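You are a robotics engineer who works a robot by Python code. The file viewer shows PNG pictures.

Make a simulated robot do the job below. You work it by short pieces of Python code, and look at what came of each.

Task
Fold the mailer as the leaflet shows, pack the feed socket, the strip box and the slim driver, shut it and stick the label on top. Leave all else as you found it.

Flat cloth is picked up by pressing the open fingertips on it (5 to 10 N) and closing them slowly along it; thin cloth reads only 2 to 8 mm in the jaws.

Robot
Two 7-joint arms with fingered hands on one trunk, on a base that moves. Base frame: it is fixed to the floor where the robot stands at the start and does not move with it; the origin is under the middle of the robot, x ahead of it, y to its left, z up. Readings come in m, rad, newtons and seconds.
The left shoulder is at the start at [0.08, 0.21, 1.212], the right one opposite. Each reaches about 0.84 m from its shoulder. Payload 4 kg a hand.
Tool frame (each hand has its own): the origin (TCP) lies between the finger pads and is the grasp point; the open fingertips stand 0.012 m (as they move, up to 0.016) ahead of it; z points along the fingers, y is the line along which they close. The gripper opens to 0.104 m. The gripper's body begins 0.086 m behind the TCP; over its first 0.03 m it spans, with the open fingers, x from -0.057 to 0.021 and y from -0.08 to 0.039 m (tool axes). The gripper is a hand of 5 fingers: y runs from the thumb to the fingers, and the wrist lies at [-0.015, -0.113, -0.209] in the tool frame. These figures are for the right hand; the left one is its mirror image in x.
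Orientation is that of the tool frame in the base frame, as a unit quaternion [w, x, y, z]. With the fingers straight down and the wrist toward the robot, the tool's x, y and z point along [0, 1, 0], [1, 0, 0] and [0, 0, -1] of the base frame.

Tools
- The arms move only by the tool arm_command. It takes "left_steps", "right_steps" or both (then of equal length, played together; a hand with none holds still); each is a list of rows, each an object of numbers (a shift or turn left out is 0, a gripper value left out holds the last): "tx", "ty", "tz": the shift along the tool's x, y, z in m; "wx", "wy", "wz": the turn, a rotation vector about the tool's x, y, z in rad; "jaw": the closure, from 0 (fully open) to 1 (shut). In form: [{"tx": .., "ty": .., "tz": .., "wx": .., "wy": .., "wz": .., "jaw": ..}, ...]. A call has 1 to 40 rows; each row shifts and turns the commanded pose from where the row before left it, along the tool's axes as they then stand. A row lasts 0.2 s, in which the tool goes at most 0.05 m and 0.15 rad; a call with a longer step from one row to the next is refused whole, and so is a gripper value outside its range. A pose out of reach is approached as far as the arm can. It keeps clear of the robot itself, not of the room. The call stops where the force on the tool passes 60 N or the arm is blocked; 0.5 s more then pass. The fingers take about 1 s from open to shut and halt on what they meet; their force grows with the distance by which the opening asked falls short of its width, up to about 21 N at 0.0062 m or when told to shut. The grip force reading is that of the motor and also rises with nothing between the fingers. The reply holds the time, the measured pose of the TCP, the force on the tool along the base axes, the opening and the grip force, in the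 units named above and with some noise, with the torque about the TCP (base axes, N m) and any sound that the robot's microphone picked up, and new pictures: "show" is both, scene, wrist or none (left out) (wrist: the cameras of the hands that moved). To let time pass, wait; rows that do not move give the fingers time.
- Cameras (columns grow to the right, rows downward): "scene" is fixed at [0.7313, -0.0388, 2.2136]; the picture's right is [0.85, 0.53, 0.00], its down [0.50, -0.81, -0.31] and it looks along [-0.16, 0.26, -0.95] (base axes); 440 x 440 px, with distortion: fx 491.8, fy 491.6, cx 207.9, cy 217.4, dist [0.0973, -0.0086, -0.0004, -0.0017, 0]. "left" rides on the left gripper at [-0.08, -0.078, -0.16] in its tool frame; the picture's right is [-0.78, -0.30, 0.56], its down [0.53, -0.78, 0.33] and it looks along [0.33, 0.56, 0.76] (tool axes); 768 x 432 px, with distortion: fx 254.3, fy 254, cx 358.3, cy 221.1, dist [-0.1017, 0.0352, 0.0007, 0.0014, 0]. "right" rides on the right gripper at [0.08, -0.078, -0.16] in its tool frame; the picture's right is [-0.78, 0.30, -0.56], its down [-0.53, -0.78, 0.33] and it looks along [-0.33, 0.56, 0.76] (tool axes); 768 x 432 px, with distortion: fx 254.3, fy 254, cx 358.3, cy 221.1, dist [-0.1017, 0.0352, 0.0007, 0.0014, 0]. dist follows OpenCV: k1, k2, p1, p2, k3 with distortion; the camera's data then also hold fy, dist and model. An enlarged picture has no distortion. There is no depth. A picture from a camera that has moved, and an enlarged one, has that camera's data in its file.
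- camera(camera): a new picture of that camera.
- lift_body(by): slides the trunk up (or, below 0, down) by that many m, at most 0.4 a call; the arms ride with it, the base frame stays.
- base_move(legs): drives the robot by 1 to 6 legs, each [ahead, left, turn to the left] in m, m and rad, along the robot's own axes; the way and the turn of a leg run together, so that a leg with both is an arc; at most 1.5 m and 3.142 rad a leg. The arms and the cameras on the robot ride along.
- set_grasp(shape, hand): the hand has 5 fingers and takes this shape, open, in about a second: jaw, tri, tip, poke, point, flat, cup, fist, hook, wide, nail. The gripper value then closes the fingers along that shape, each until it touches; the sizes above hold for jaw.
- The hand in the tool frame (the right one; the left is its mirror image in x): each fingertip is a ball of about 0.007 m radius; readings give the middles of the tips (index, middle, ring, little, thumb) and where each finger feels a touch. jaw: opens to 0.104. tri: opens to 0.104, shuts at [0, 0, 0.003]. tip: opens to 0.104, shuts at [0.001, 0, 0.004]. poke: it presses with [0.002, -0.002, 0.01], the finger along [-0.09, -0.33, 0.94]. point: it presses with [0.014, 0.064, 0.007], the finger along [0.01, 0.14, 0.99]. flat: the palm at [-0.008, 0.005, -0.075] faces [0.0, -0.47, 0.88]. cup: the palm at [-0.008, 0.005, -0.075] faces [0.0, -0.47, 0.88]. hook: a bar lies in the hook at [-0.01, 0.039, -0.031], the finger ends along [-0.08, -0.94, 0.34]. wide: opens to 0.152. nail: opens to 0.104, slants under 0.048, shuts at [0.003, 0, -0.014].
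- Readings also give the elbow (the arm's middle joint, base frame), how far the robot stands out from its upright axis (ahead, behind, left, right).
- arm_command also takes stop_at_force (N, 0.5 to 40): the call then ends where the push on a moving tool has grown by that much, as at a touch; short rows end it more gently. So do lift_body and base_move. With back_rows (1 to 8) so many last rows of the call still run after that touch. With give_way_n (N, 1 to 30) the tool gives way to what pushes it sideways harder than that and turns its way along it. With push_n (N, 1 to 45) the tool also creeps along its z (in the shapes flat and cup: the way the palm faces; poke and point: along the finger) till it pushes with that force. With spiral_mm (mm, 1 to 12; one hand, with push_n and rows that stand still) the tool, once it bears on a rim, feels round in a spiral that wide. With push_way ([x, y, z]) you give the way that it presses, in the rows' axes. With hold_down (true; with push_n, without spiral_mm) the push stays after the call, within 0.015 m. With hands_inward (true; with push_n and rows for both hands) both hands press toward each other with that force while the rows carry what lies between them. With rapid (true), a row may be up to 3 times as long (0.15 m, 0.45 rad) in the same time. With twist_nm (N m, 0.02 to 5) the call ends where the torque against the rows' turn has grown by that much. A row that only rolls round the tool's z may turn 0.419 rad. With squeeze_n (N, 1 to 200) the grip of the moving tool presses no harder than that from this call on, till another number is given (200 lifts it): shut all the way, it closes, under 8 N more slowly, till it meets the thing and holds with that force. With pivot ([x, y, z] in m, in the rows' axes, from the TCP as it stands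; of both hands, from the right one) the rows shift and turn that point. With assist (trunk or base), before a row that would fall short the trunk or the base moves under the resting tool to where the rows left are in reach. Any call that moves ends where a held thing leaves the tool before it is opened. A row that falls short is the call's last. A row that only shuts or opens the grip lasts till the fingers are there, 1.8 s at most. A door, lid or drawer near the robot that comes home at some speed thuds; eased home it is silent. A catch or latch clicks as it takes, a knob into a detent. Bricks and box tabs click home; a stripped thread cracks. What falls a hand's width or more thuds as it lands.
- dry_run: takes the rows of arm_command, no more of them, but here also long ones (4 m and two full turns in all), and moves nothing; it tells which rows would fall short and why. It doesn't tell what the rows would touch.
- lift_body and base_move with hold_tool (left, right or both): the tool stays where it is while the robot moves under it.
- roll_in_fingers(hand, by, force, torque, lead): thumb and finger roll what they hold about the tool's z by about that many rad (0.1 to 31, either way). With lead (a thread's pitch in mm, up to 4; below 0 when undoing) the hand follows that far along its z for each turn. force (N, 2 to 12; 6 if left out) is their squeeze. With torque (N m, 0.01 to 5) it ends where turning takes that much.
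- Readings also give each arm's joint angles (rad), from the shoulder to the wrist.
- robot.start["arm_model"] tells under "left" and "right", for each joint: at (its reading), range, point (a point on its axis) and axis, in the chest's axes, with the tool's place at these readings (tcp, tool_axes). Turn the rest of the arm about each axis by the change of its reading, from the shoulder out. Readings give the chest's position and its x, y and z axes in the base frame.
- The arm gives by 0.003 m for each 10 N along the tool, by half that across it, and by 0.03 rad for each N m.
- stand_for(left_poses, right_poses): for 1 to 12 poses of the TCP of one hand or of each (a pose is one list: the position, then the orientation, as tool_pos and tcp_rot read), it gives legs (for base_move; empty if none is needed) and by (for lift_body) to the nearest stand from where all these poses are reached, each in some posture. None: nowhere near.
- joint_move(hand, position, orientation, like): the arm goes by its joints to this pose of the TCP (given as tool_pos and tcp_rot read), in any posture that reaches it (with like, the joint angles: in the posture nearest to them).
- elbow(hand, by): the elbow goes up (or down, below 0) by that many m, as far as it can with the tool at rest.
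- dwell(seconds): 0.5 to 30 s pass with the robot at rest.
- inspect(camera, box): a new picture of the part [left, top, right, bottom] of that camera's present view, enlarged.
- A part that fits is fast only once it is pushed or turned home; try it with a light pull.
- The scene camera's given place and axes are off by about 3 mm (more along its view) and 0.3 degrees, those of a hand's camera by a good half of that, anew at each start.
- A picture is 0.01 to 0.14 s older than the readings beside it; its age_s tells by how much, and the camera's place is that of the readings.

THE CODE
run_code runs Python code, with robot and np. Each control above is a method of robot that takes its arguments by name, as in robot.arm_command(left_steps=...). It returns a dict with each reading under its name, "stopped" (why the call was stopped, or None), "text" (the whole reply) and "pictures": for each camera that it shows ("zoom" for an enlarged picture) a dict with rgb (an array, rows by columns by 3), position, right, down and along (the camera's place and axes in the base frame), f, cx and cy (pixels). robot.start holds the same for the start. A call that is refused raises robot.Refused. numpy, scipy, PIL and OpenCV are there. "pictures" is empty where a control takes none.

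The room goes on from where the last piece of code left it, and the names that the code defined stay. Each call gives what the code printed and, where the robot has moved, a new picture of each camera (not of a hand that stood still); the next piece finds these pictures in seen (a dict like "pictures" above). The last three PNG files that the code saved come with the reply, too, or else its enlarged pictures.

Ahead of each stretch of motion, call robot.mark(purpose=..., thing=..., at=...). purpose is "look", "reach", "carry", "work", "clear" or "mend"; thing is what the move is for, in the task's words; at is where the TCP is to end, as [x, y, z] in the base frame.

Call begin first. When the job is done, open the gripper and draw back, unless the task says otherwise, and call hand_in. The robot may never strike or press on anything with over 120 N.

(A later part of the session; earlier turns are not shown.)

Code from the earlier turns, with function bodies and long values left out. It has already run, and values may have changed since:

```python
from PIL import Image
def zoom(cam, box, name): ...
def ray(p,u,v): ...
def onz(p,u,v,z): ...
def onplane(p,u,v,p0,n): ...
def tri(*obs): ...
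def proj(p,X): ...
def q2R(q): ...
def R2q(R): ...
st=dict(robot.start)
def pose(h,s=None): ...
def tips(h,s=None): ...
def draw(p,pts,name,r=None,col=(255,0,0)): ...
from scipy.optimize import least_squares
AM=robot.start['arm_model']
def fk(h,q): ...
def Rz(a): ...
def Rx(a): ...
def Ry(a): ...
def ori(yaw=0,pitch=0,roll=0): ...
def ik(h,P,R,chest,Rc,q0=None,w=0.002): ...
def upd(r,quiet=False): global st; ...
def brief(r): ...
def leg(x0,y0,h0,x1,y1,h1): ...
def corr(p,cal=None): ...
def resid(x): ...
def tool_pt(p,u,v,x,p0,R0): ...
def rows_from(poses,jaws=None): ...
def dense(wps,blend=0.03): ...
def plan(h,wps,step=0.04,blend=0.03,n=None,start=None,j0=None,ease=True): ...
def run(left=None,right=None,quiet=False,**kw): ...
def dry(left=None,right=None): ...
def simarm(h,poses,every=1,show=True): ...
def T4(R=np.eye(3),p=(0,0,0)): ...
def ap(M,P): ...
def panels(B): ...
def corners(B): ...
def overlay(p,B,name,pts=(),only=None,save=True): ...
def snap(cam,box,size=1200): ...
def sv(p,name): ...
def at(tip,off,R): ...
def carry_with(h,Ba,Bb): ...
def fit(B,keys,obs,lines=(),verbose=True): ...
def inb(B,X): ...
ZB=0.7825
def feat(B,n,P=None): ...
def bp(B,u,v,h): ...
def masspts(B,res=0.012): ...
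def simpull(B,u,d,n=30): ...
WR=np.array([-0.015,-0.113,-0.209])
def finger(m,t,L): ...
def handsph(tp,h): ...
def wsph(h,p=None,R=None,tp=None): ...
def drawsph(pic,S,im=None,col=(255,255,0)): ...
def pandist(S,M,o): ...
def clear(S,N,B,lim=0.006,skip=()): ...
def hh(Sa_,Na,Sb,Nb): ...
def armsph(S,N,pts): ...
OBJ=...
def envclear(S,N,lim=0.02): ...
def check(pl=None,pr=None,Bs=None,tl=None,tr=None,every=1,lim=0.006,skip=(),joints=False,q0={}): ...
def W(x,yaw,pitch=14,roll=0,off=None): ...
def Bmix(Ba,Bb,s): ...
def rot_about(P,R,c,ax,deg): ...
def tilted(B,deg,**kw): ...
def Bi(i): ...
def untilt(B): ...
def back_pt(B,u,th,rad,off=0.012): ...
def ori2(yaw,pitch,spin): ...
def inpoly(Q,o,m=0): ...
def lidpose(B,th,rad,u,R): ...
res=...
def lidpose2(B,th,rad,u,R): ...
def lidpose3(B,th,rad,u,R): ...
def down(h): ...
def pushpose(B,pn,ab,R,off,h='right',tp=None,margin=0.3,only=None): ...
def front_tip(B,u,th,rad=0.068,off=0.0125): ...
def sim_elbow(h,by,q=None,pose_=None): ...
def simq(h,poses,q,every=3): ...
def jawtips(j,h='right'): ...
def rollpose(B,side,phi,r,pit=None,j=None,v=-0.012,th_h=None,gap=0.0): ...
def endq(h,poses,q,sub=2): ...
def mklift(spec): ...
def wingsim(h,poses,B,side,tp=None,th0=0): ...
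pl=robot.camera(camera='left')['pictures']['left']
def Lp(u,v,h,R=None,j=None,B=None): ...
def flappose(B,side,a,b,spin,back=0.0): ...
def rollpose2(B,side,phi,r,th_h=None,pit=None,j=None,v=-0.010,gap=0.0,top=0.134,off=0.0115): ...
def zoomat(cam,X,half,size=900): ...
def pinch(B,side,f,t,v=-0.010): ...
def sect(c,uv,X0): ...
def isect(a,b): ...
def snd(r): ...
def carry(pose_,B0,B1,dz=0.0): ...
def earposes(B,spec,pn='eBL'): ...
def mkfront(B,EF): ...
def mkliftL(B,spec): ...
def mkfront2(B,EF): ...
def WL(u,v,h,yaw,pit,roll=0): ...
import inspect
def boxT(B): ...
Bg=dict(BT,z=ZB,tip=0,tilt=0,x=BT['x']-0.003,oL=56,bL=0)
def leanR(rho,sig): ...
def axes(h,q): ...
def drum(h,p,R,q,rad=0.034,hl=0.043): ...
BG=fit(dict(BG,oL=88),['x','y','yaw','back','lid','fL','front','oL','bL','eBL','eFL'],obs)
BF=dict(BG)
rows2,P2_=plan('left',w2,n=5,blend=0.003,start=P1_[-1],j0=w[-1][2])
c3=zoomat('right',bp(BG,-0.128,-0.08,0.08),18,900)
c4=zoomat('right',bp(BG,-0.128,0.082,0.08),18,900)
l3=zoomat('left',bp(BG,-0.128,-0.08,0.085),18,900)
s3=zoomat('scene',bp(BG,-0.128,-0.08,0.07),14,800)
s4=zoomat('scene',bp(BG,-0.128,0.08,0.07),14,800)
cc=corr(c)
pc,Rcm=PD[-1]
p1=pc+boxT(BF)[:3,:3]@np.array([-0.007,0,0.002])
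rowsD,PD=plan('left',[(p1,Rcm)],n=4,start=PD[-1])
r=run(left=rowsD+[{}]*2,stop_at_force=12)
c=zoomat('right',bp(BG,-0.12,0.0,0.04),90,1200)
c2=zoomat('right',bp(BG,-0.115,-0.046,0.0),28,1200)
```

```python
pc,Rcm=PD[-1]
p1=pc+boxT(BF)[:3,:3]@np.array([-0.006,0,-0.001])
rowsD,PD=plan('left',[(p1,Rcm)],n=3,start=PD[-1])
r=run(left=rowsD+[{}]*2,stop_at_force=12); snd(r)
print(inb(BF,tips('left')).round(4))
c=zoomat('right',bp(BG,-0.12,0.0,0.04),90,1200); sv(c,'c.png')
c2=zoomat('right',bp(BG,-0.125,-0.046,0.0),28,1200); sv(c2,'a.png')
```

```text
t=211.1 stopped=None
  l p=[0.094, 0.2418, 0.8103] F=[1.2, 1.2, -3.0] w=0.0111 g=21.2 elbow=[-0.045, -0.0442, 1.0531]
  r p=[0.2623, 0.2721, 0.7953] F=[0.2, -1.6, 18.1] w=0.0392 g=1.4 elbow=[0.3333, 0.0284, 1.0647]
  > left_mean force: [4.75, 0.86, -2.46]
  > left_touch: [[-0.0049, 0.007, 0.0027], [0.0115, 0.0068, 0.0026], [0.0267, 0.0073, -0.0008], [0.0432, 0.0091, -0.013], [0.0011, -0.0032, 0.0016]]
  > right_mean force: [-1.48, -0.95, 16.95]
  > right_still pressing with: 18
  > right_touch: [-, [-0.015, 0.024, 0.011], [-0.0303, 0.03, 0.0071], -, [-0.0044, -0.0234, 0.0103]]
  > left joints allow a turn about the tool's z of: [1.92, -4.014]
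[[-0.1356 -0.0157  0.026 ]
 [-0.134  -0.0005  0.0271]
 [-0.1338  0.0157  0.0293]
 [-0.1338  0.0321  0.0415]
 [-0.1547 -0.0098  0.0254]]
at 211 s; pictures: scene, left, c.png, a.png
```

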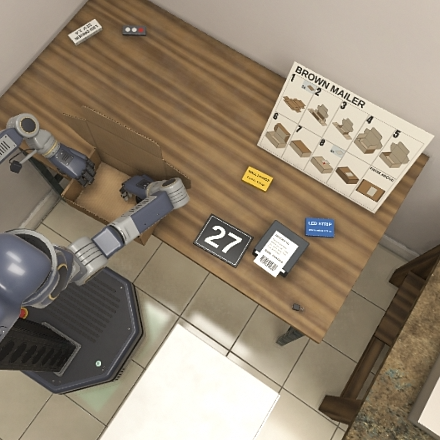

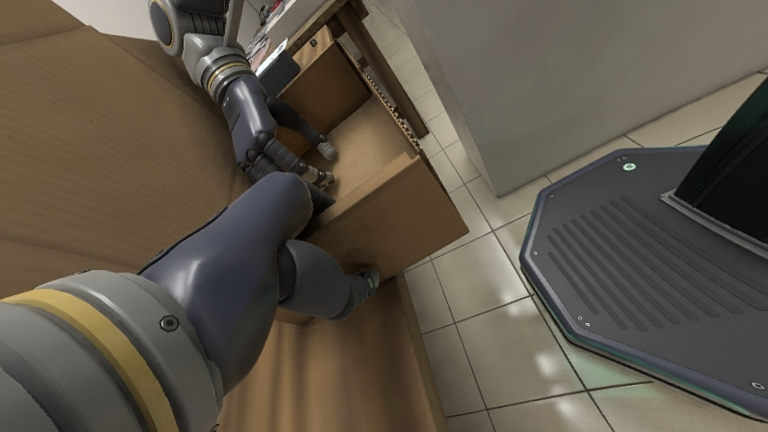

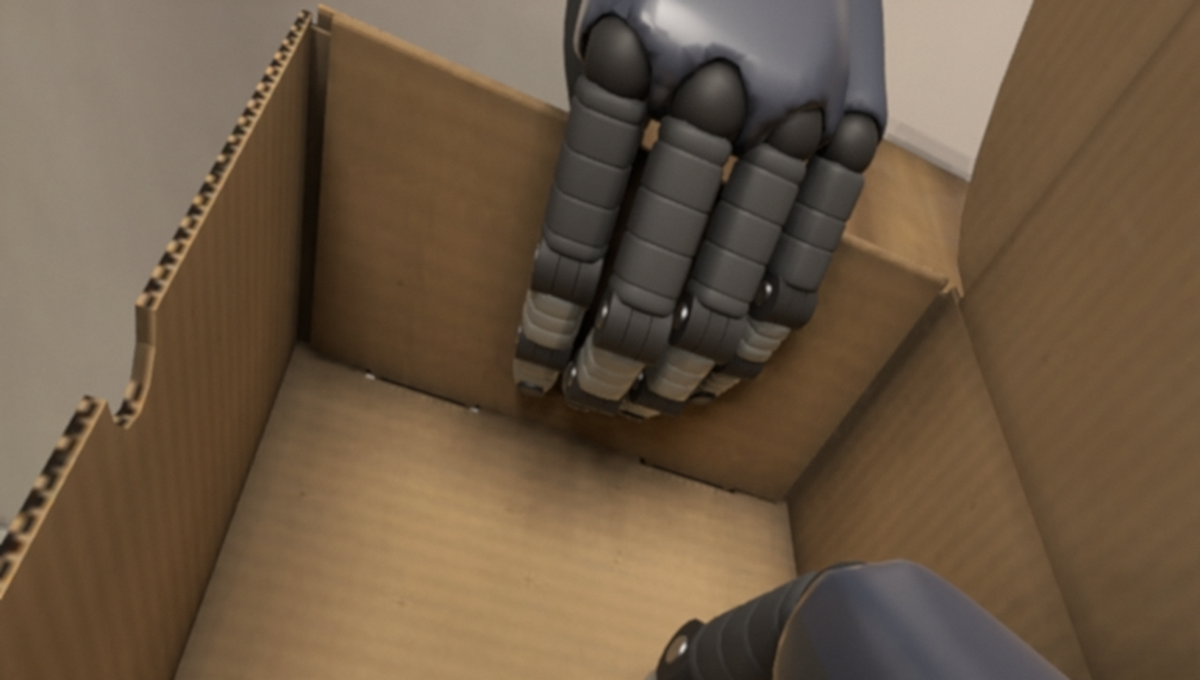

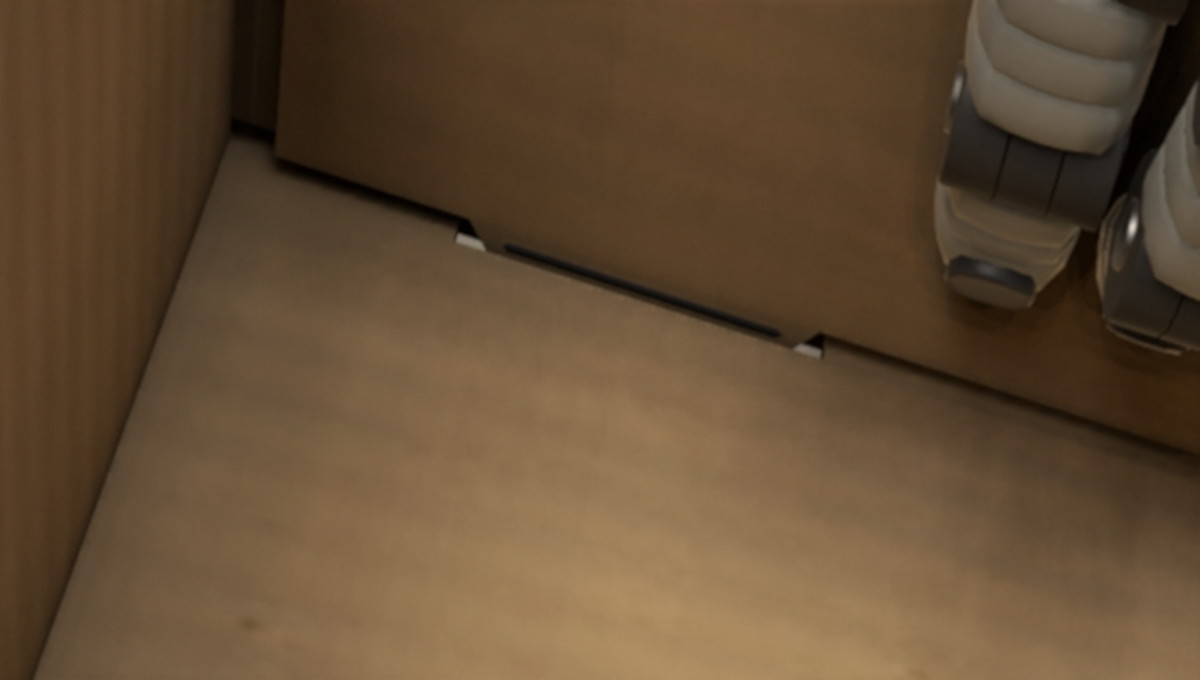

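```python
r=run(left=[{'jaw':1.0}]+[{}]*6,squeeze_n=6,push_n=15,push_way=down('left')); snd(r)
print(inb(BF,pose('left')[0]).round(4))
if 'click' not in r['text']:
    r=run(left=[{}]*7,push_n=28,push_way=down('left')); snd(r)
print(inb(BF,tips('left')).round(4))
c=zoomat('right',bp(BG,-0.13,0.0,0.04),90,1200); sv(c,'c.png')
c2=zoomat('right',bp(BG,-0.135,-0.046,0.0),28,1200); sv(c2,'a.png')
```

```text
t=212.9 stopped=None
  l p=[0.0937, 0.2447, 0.798] F=[1.2, -0.6, 7.2] w=0.0115 g=5.9 elbow=[-0.042, -0.0417, 1.0534]
  r p=[0.2623, 0.2721, 0.7956] F=[-0.8, 0.1, 18.2] w=0.0392 g=0.5 elbow=[0.3365, 0.0303, 1.0664]
  > left_mean force: [0.27, -1.32, 6.36]
  > left_touch: [[-0.0069, 0.0068, 0.003], [0.0105, 0.0056, 0.0012], -, [0.0486, 0.0151, -0.0714], [-0.0001, -0.0052, 0.0038]]
  > right_mean force: [-0.59, 0.15, 17.53]
  > right_still pressing with: 18
  > right_touch: [-, [-0.0143, 0.0238, 0.0108], [-0.0307, 0.0294, 0.0075], -, [-0.0039, -0.0245, 0.0108]]
  > left joints allow a turn about the tool's z of: [1.92, -4.014]
  > heard: click, click
OTHER: ['heard: click, click']
[-0.1467 -0.008   0.0155]
[[-0.1365 -0.0151  0.0139]
 [-0.1341  0.0024  0.015 ]
 [-0.1334  0.0198  0.0173]
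 [-0.134   0.0348  0.0298]
 [-0.156  -0.0082  0.0122]]
at 213 s; pictures: scene, left, c.png, a.png
```

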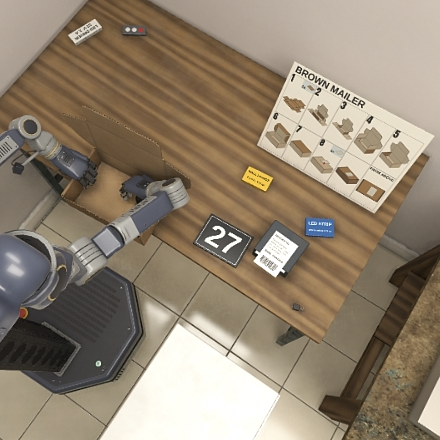

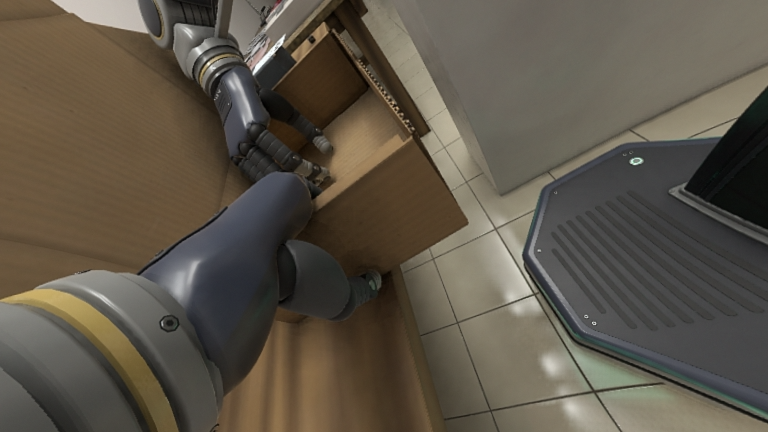

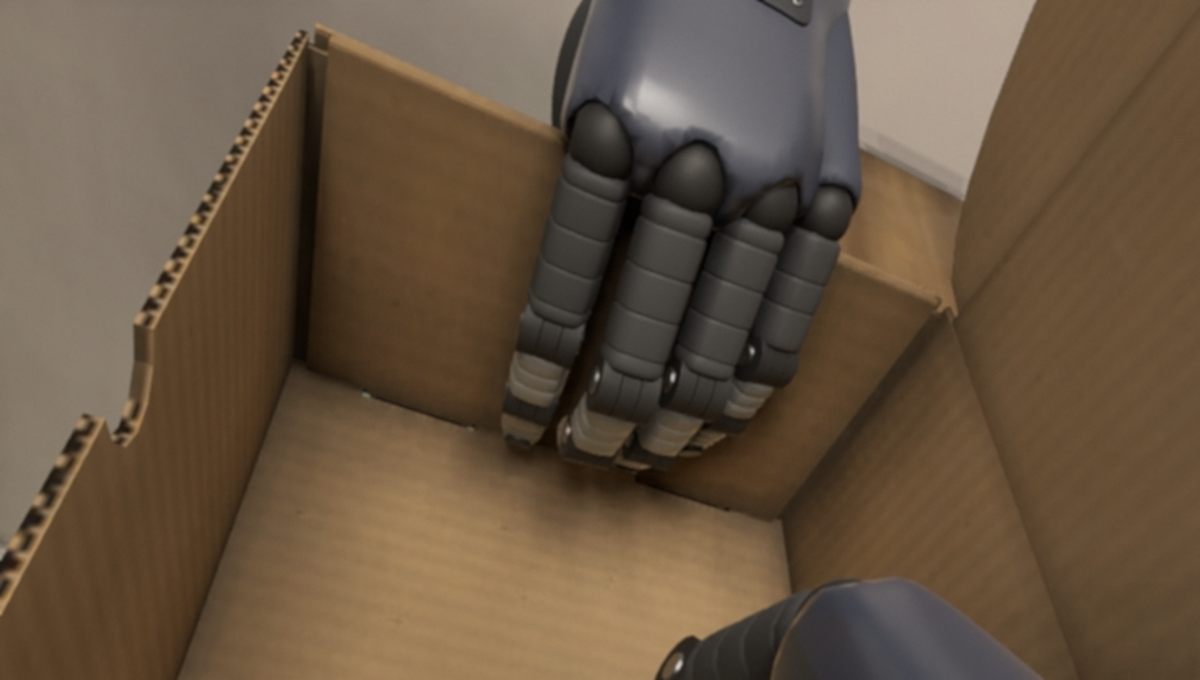

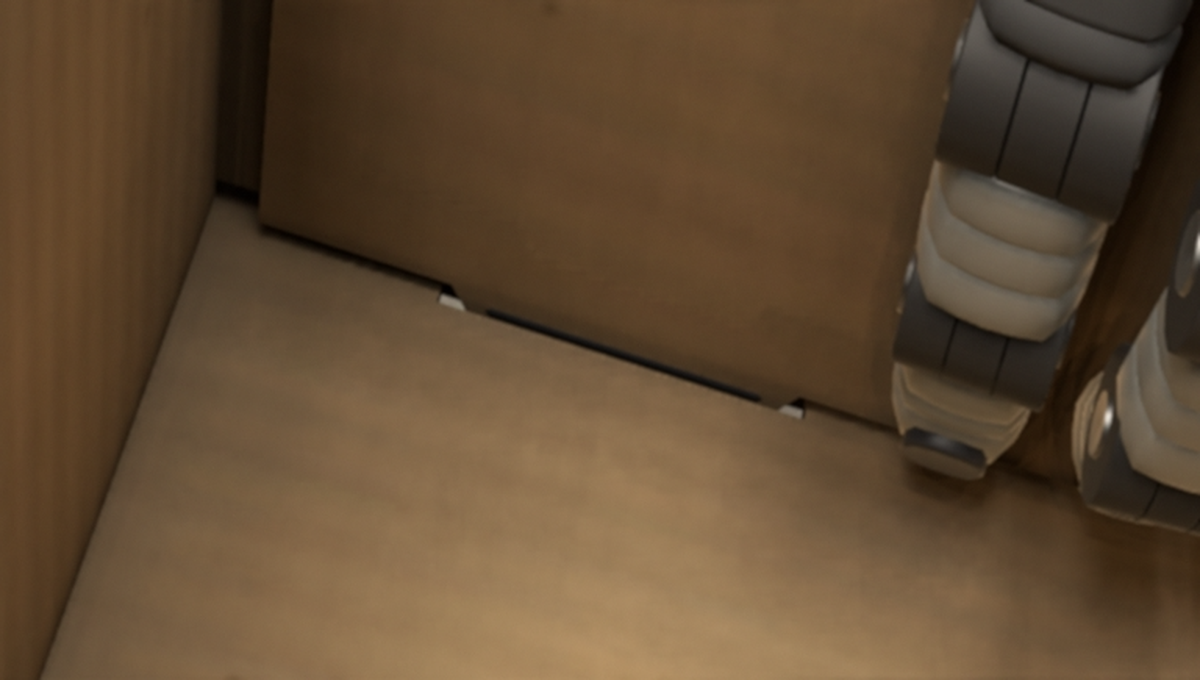

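```python
print(st['stands out'],st['trunk travel left (down, up)'],st['robot x, y, heading'],st['chest position'])
zs=zoomat('scene',[0.835,0.257,0.79],12,800); zb=zoomat('scene',[0.78,0.507,0.79],24,800); zd=zoomat('scene',[-0.228,0.695,0.79],24,800)
Image.fromarray(np.hstack([z['rgb'][:790] for z in (zs,zb)])).save('a.png'); sv(zd,'b.png')
zl=snap('scene',[255,55,425,225],1400); sv(zl,'c.png')
```

```text
[0.494, 0.27, 0.288, 0.303] [-0.727, 0.113] [0.1593, -0.1352, 1.582] [0.1579, -0.1379, 1.3521]
at 213 s; pictures: a.png, b.png, c.png
```

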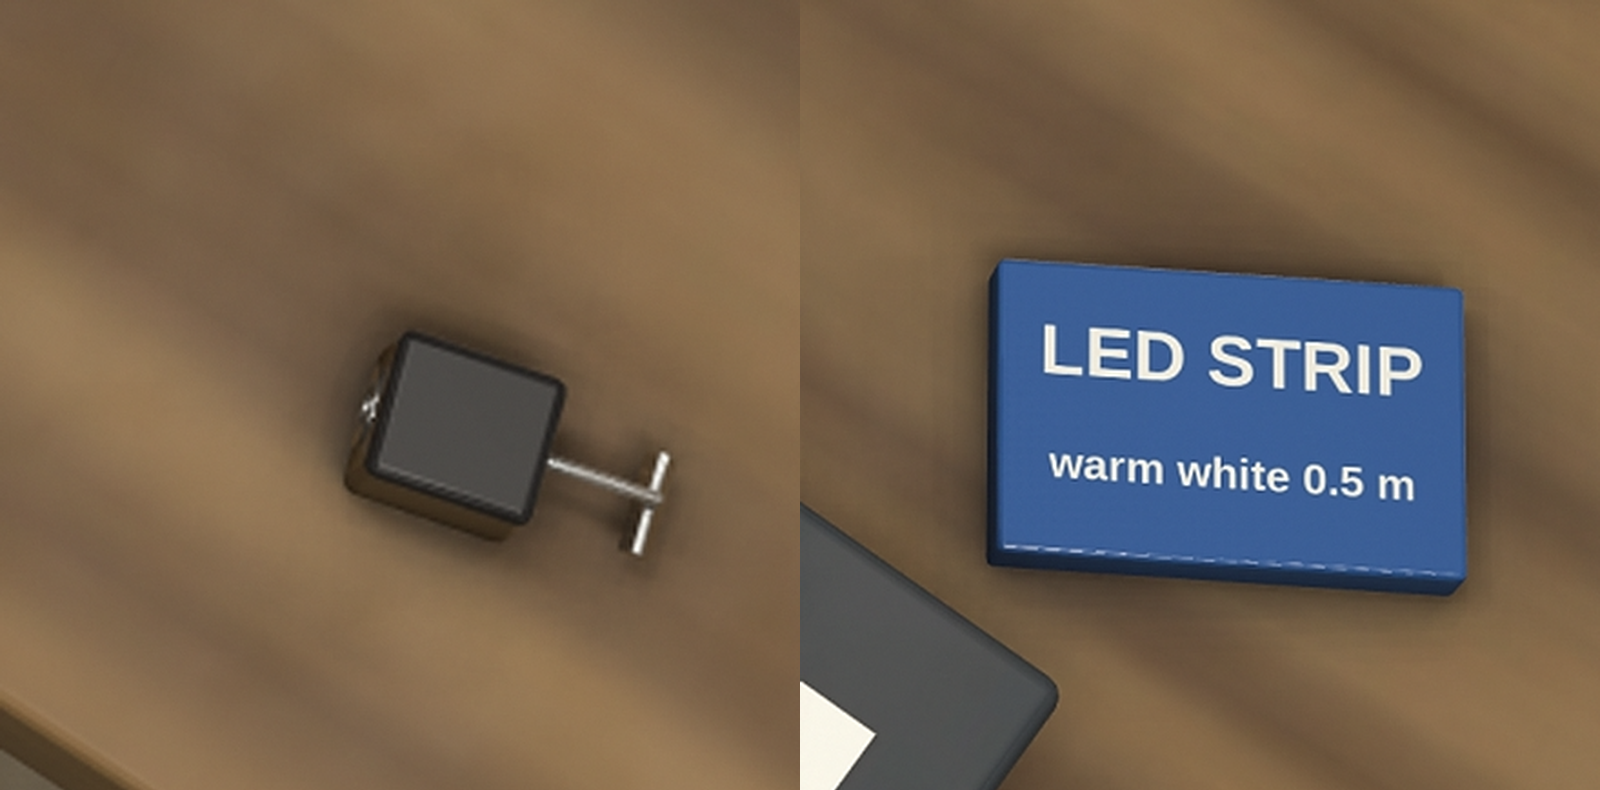

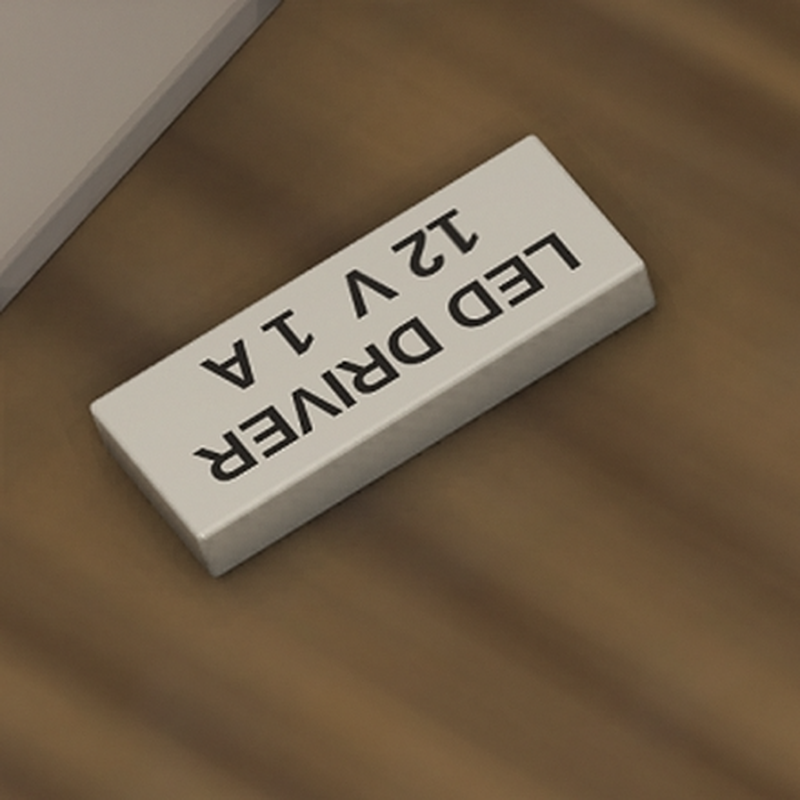

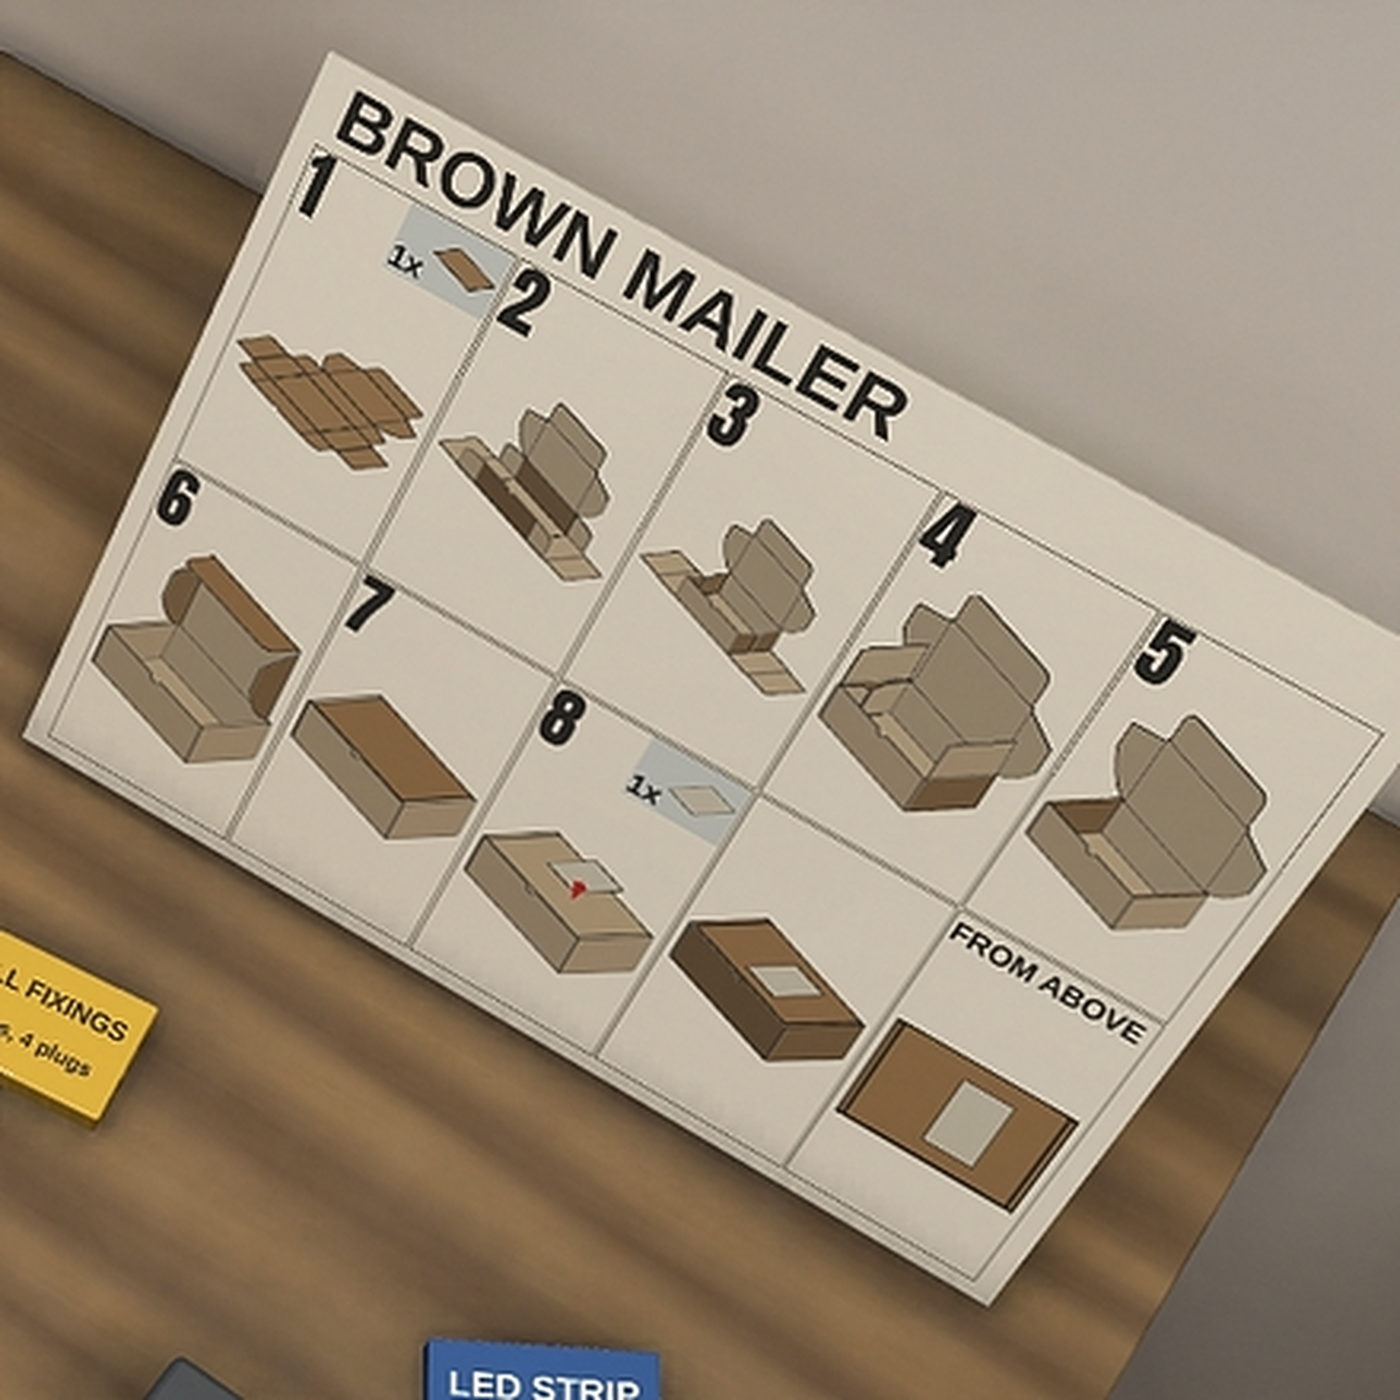

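```python
ZT=0.7795
def fitblock(pic,top,bot,x0):
    "top/bot: dict corner index -> pixel; corners (+,+),(-,+),(-,-),(+,-)"
    c=corr(pic); sg=[(1,1),(-1,1),(-1,-1),(1,-1)]
    def pt(x,i,t): return np.array([x[0],x[1],ZT])+Rz(x[2])[:3,:3]@np.array([sg[i][0]*x[3]/2,sg[i][1]*x[4]/2,x[5]*t])
    def res(x): return np.concatenate([proj(c,pt(x,i,1))-uv for i,uv in top.items()]+[proj(c,pt(x,i,0))-uv for i,uv in bot.items()])
    s=least_squares(res,x0,x_scale=[.01,.01,10,.01,.01,.01]); print(s.x.round(4),'res px',s.fun.round(1)); return s.x
SO=fitblock(zs,{0:(570,381),1:(405,328),2:(360,472),3:(527,528)},{2:(341,489),3:(502,545)},[.835,.257,10,.02,.02,.02])
SB=fitblock(zb,{0:(1465-800,290),1:(1000-800,259),2:(998-800,549),3:(1467-800,580)},{2:(986-800,565),3:(1452-800,597)},[.78,.507,29,.084,.056,.02])
DR=fitblock(zd,{0:(644,262),1:(534,132),2:(88,406),3:(203,539)},{0:(657,303),3:(216,579)},[-.228,.695,68,.12,.042,.02])
cs_=corr(zs)
for uv in[(665,455),(637,552),(550,461)]: print(onz(cs_,*uv,ZT+0.004).round(4),onz(cs_,*uv,ZT+0.010).round(4))
a=zoomat('scene',bp(Bg,0.0,0.03,0.1),78,1000); sv(a,'a.png')
```

```text
[ 0.8376  0.2575 12.7798  0.0176  0.0157  0.0139] res px [-1.5  1.3 -0.6 -1.9  1.8 -0.6 -0.6 -0.  -0.5  0.6  1.5  0.7]
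[ 0.783   0.5055 27.8925  0.0844  0.0551  0.0112] res px [-0.4 -0.1  0.4  0.1 -0.6 -0.5  0.   0.1  0.1  0.5  0.3 -0.1]
[ -0.2284   0.6985 -19.8894   0.0412   0.1093   0.0126] res px [ 1.   0.1 -1.5 -0.   1.6  0.  -2.1  0.3  0.5 -0.1  0.6 -0.3]
[0.8573 0.268  0.7835] [0.8568 0.2667 0.7895]
[0.8596 0.2577 0.7835] [0.8591 0.2565 0.7895]
[0.8475 0.2611 0.7835] [0.847  0.2599 0.7895]
at 213 s; pictures: a.png
```

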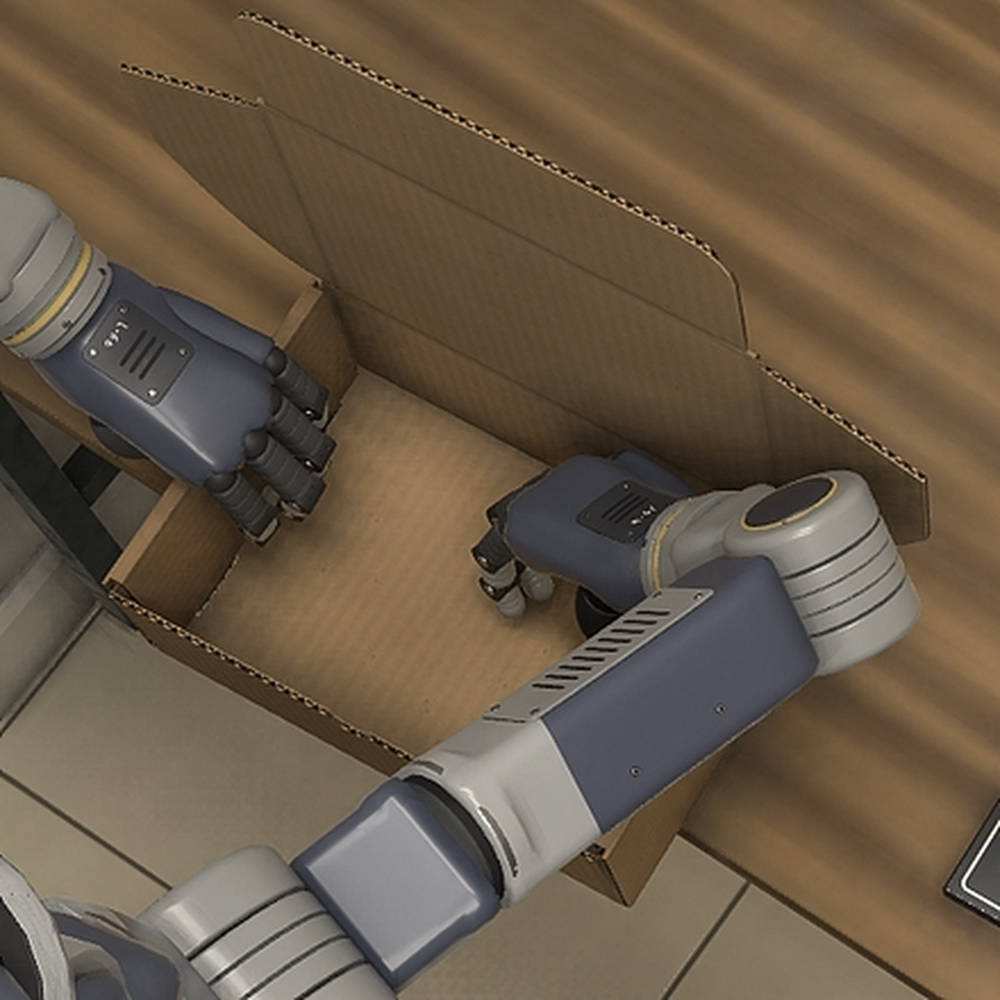

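```python
obs=[(a,'flapL.m',122,66),(a,'lidL.m',262,101),(a,'lidR.m',753,355),(a,'flapR.m',925,481),(a,'flapR2.m',929,537),(a,'frontL.m',107,587),(a,'frontR.m',601,854),(a,'baseFR.o',630,906)]
BF=fit(dict(BF,oL=90,bL=90,iL=90,eFL=90,eBL=90,fL=0,fR=0),['x','y','yaw','back','lid'],obs); yb=BF['yaw']
print(inb(BF,tips('left')).round(4))
print(AM['right']['range'],AM['left']['range'])
zz=zoomat('scene',[0.74,0.39,0.83],48,1000); sv(zz,'a.png')
```

```text
{'x': 0.2241, 'y': 0.2605, 'yaw': 3.105, 'back': 92.4268, 'lid': -4.4517} res mm [ 0.   0.2 -2.5 -0.1  1.5  0.6  0.8 -0.8  0.4  0.5  0.9  0.4 -1.  -0.1 -1.7 -1.3]
[[-0.1209 -0.0158  0.0139]
 [-0.1185  0.0017  0.015 ]
 [-0.1177  0.0191  0.0173]
 [-0.1182  0.0341  0.0298]
 [-0.1404 -0.0088  0.0122]]
[[-1.8675, 1.8675], [-1.15192, 2.16421], [-2.56563, 2.56563], [0.03491, 2.56563], [-2.86234, 2.86234], [-2.00713, 2.00713], [-3.00197, 3.00197]] [[-1.8675, 1.8675], [-1.15192, 2.16421], [-2.56563, 2.56563], [0.03491, 2.56563], [-2.86234, 2.86234], [-2.00713, 2.00713], [-3.00197, 3.00197]]
at 213 s; pictures: a.png
```

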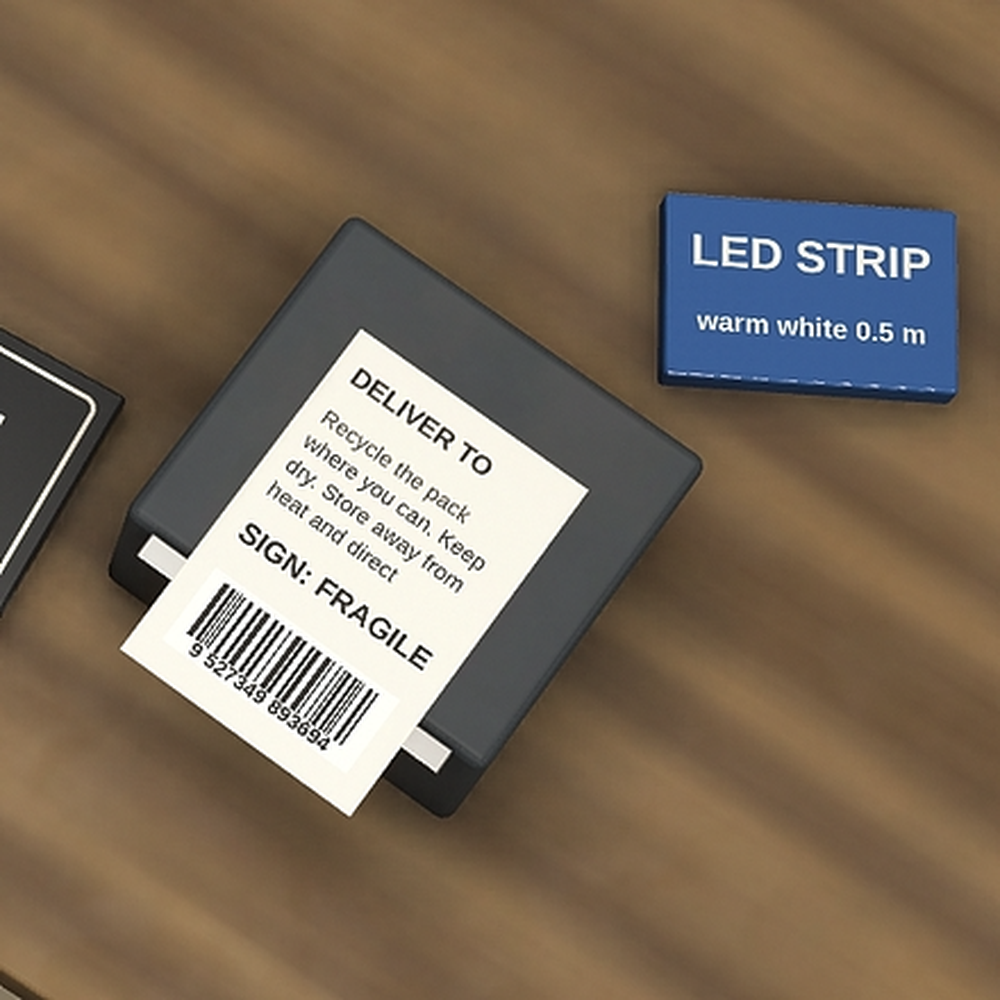

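```python
cz=corr(zz)
DSP=fitblock(zz,{0:(705,462),1:(354,215),2:(126,516),3:(478,768)},{2:(106,577),3:(444,822)},[.717,.375,-5,.115,.11,.07])
print(OBJ)
OBJ['disp']=(DSP[:2],DSP[3:5]/2,DSP[2],0.857) if 'disp' in OBJ else None
Rc0=np.array(st['chest axes']).T
gS=(np.array([SO[0],SO[1],ZT+0.0125]),ori(SO[2],0))
gB=(np.array([SB[0],SB[1],ZT+0.012]),ori(SB[2],0,0))
gB8=(gB[0],ori(SB[2],0,-8))
gD=(np.array([DR[0],DR[1],ZT+0.012]),ori(DR[2]+90,0,0))
print(gB8[1]@WR, gB[1]@WR, gD[1]@(WR*[-1,1,1]))
q0R=np.array([-0.43,0.15,0.57,1.2,0.6,-1.32,-1.63]); q0L=np.array([-0.29,0.12,0.28,1.26,0.88,-1.4,-1.68])
for X,Y,Z in[(0.159,0.0,1.2),(0.159,0.03,1.2),(0.159,0.03,1.15),(0.159,0.06,1.2),(0.159,0.06,1.15),(0.18,0.06,1.17),(0.159,0.08,1.2)]:
    ch=np.array([X,Y,Z]); out=[]
    for n,h,g,q in[('sock','right',gS,q0R),('strip','right',gB,q0R),('strip8','right',gB8,q0R),('drv','left',gD,q0L)]:
        qq,e,pts=ik(h,g[0],g[1],ch,Rc0,q); out.append('%s e%.3f j4 %.2f j6 %.2f el%s'%(n,e,qq[3],qq[5],pts[3].round(2)))
    print((X,Y,Z),' | '.join(out))
```

```text
[ 0.7149  0.3758 -5.3945  0.1173  0.1087  0.0704] res px [-1.1 -0.9 -0.   0.1  0.8 -0.8  1.8  2.7 -0.  -0.4 -1.6 -0.7]
{'plate': ((0.557, 0.317), (0.076, 0.054), 0, 0.79), 'disp': ((0.717, 0.375), (0.062, 0.062), -5, 0.858), 'fix': ((0.541, 0.543), (0.04, 0.026), 5, 0.8), 'block': ((0.74, -0.9), (0.155, 0.93), -2, 0.946), 'leaflet': ((0.7, 0.77), (0.22, 0.13), -1.5, 1.05), 'strip': ((0.78, 0.507), (0.042, 0.028), 29, 0.8), 'driver': ((-0.228, 0.695), (0.06, 0.021), 68, 0.8), 'remote': ((-0.09, 0.8), (0.04, 0.018), 30, 0.79)}
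[ 0.0403 -0.1065  0.2091] [ 0.0661 -0.0929  0.209 ] [ 0.1012 -0.0525  0.209 ]
(0.159, 0.0, 1.2) sock e0.000 j4 0.70 j6 -1.67 el[0.58 0.16 1.  ] | strip e0.013 j4 0.05 j6 -1.21 el[0.59 0.24 1.08] | strip8 e0.000 j4 0.26 j6 -1.23 el[0.57 0.25 1.05] | drv e0.007 j4 0.05 j6 -1.02 el[-0.1   0.35  1.08]
(0.159, 0.03, 1.2) sock e0.000 j4 0.72 j6 -1.71 el[0.58 0.18 1.  ] | strip e0.002 j4 0.05 j6 -1.27 el[0.6  0.26 1.08] | strip8 e0.000 j4 0.47 j6 -1.36 el[0.55 0.27 1.02] | drv e0.000 j4 0.40 j6 -1.18 el[-0.1   0.35  1.03]
(0.159, 0.03, 1.15) sock e0.000 j4 0.84 j6 -1.84 el[0.58 0.19 0.96] | strip e0.000 j4 0.30 j6 -1.47 el[0.58 0.27 1.02] | strip8 e0.000 j4 0.62 j6 -1.50 el[0.55 0.28 0.98] | drv e0.000 j4 0.56 j6 -1.31 el[-0.09  0.35  0.98]
(0.159, 0.06, 1.2) sock e0.000 j4 0.73 j6 -1.75 el[0.58 0.2  1.  ] | strip e0.000 j4 0.30 j6 -1.42 el[0.58 0.29 1.04] | strip8 e0.000 j4 0.61 j6 -1.45 el[0.54 0.29 1.01] | drv e0.000 j4 0.68 j6 -1.25 el[-0.08  0.35  0.99]
(0.159, 0.06, 1.15) sock e0.000 j4 0.85 j6 -1.88 el[0.59 0.21 0.95] | strip e0.000 j4 0.49 j6 -1.58 el[0.57 0.3  0.99] | strip8 e0.000 j4 0.75 j6 -1.58 el[0.54 0.3  0.96] | drv e0.000 j4 0.80 j6 -1.36 el[-0.07  0.35  0.95]
(0.18, 0.06, 1.17) sock e0.000 j4 0.95 j6 -1.89 el[0.59 0.21 0.96] | strip e0.000 j4 0.61 j6 -1.59 el[0.57 0.3  0.99] | strip8 e0.000 j4 0.83 j6 -1.58 el[0.54 0.3  0.97] | drv e0.000 j4 0.73 j6 -1.29 el[-0.06  0.35  0.97]
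(0.159, 0.08, 1.2) sock e0.000 j4 0.73 j6 -1.77 el[0.58 0.21 1.  ] | strip e0.000 j4 0.42 j6 -1.50 el[0.57 0.3  1.03] | strip8 e0.000 j4 0.69 j6 -1.51 el[0.54 0.31 1.  ] | drv e0.000 j4 0.82 j6 -1.28 el[-0.07  0.35  0.97]
at 213 s; pictures: none, as the robot has not moved
```

```python
OBJ['disp']=(DSP[:2],DSP[3:5]/2,DSP[2],0.857); OBJ['strip']=(SB[:2],SB[3:5]/2,SB[2],0.793); OBJ['driver']=(DR[:2],DR[3:5]/2,DR[2],0.795)
lf=robot.camera(camera='left')['pictures']['left']; lf['cam']='left'
cl=corr(lf)
for n in['lidL','lidR','hingeL','hingeR','flapL']: print(n,proj(cl,feat(BF,n)).round(0))
l1=snap('left',[0,0,330,300],1300); sv(l1,'a.png')
s1=zoomat('scene',feat(BF,'lidL'),22,800); s2=zoomat('scene',feat(BF,'lidR'),22,800)
Image.fromarray(np.hstack([s1['rgb'][:780],s2['rgb'][:780]])).save('b.png')
r1=snap('right',[380,0,768,250],1200); sv(r1,'c.png')
```

```text
lidL [-447.  139.]
lidR [59.  1.]
hingeL [199. 289.]
hingeR [234. 125.]
flapL [-761.  538.]
at 213 s; pictures: a.png, b.png, c.png
```

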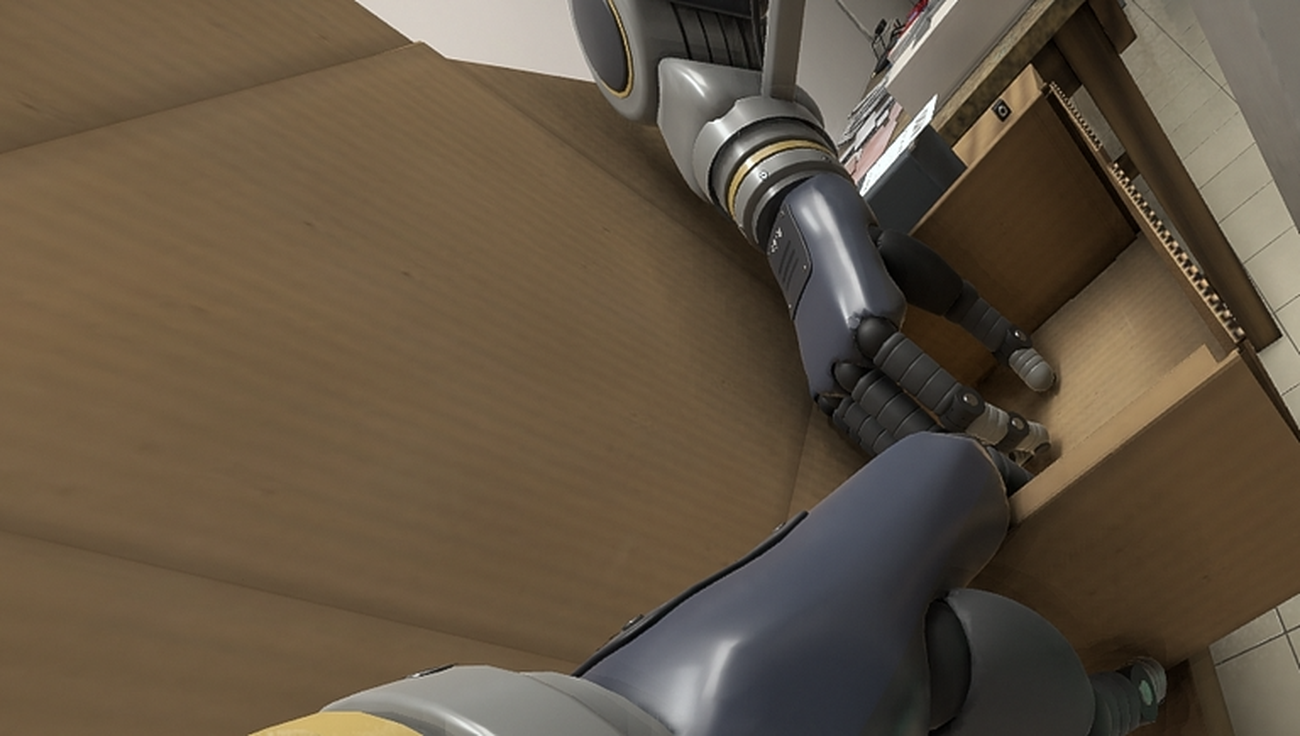

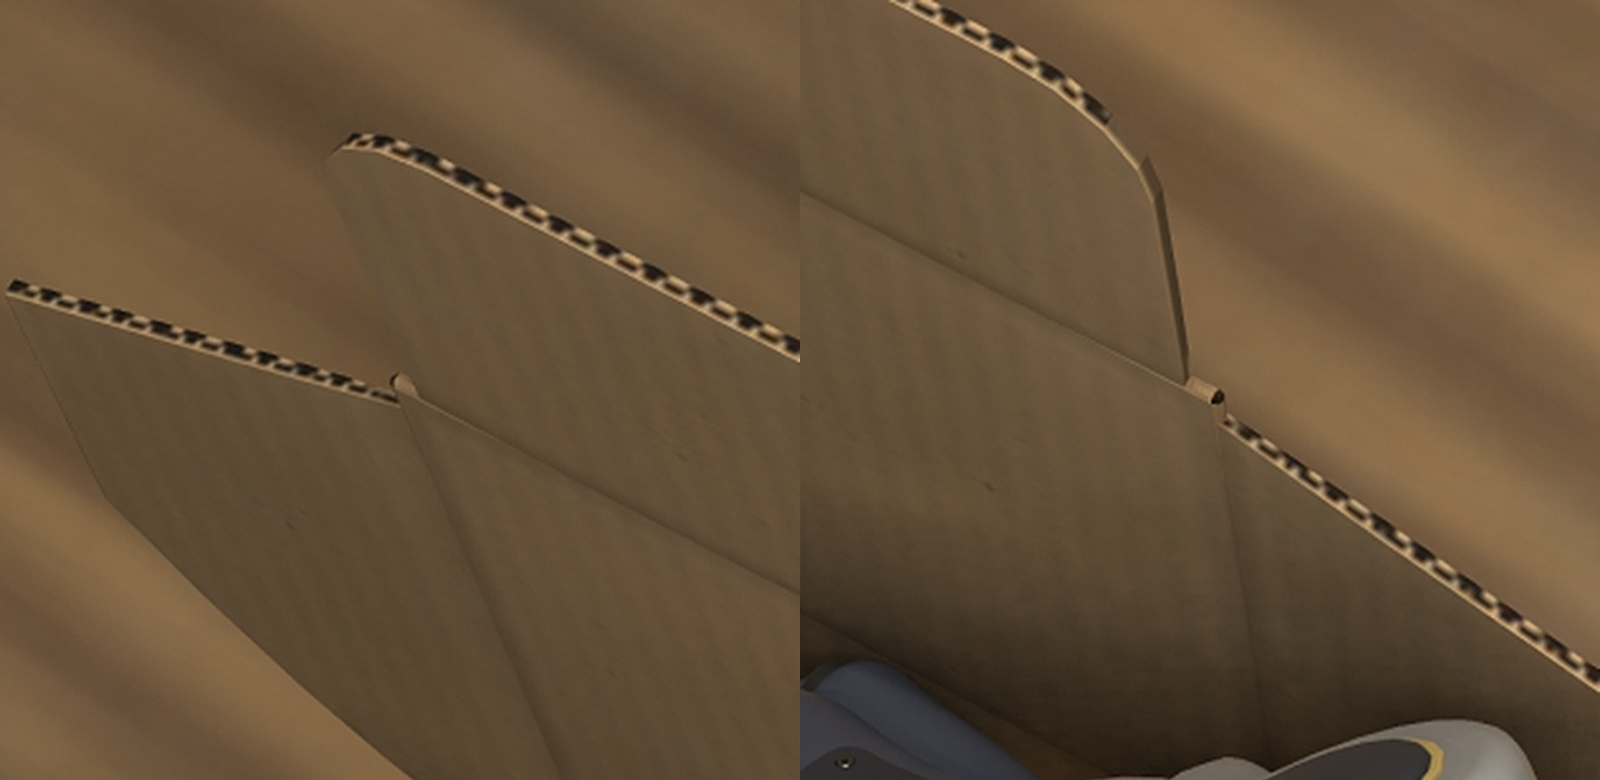

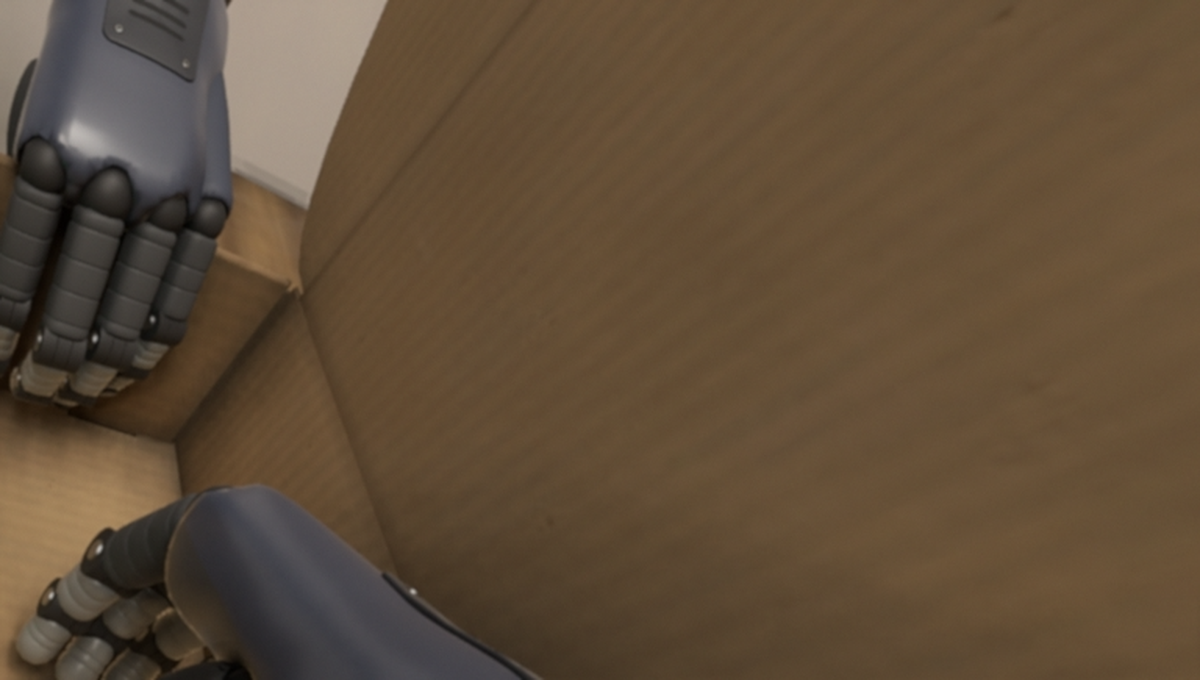

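```python
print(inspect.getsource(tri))
C1,CS1,CS2,CR1=[corr(p) for p in (l1,s1,s2,r1)]
X,res=tri([(C1,424,43),(CS2,417,398)]); print('lidR',inb(BF,X).round(4),res)
def plane(c,p1,p2):
    o,d1=ray(c,*p1); _,d2=ray(c,*p2); n=np.cross(d1,d2); n/=np.linalg.norm(n); return n,n@o
def line_at(pl,u):
    T=boxT(BF); A=np.array([p[0] for p in pl]+[T[:3,0]]); b=np.array([p[1] for p in pl]+[T[:3,0]@T[:3,3]+u]); return inb(BF,np.linalg.lstsq(A,b,rcond=None)[0]).round(4)
pl=[plane(C1,(0,153),(412,43)),plane(CS2,(0,190),(385,385))]; print('tuck crease',line_at(pl,0.0),line_at(pl,0.11))
plh=[plane(C1,(812,395),(788,512)),plane(CR1,(302,300),(392,565))]; print('hinge L,R cams',line_at(plh,-0.1),line_at(plh,0.0))
plh=[plane(CS2,(0,608),(300,757)),plane(CR1,(302,300),(392,565))]; print('hinge S,R',line_at(plh,-0.0),line_at(plh,0.05))
plh=[plane(CS2,(0,608),(300,757)),plane(C1,(812,395),(788,512))]; print('hinge S,L',line_at(plh,-0.0),line_at(plh,0.05))
Ml=panels(BF)['lid'][0]
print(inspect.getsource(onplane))
```

```text
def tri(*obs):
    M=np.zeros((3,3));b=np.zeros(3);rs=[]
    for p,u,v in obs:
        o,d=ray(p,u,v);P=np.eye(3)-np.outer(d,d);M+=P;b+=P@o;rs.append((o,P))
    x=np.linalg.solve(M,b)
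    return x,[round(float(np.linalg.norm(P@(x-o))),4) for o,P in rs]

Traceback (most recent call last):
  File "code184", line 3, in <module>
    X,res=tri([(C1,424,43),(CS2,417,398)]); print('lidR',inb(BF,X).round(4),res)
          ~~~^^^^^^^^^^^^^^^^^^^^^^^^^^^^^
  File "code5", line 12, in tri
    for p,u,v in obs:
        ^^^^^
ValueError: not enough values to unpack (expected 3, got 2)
at 213 s; pictures: none, as the robot has not moved
```

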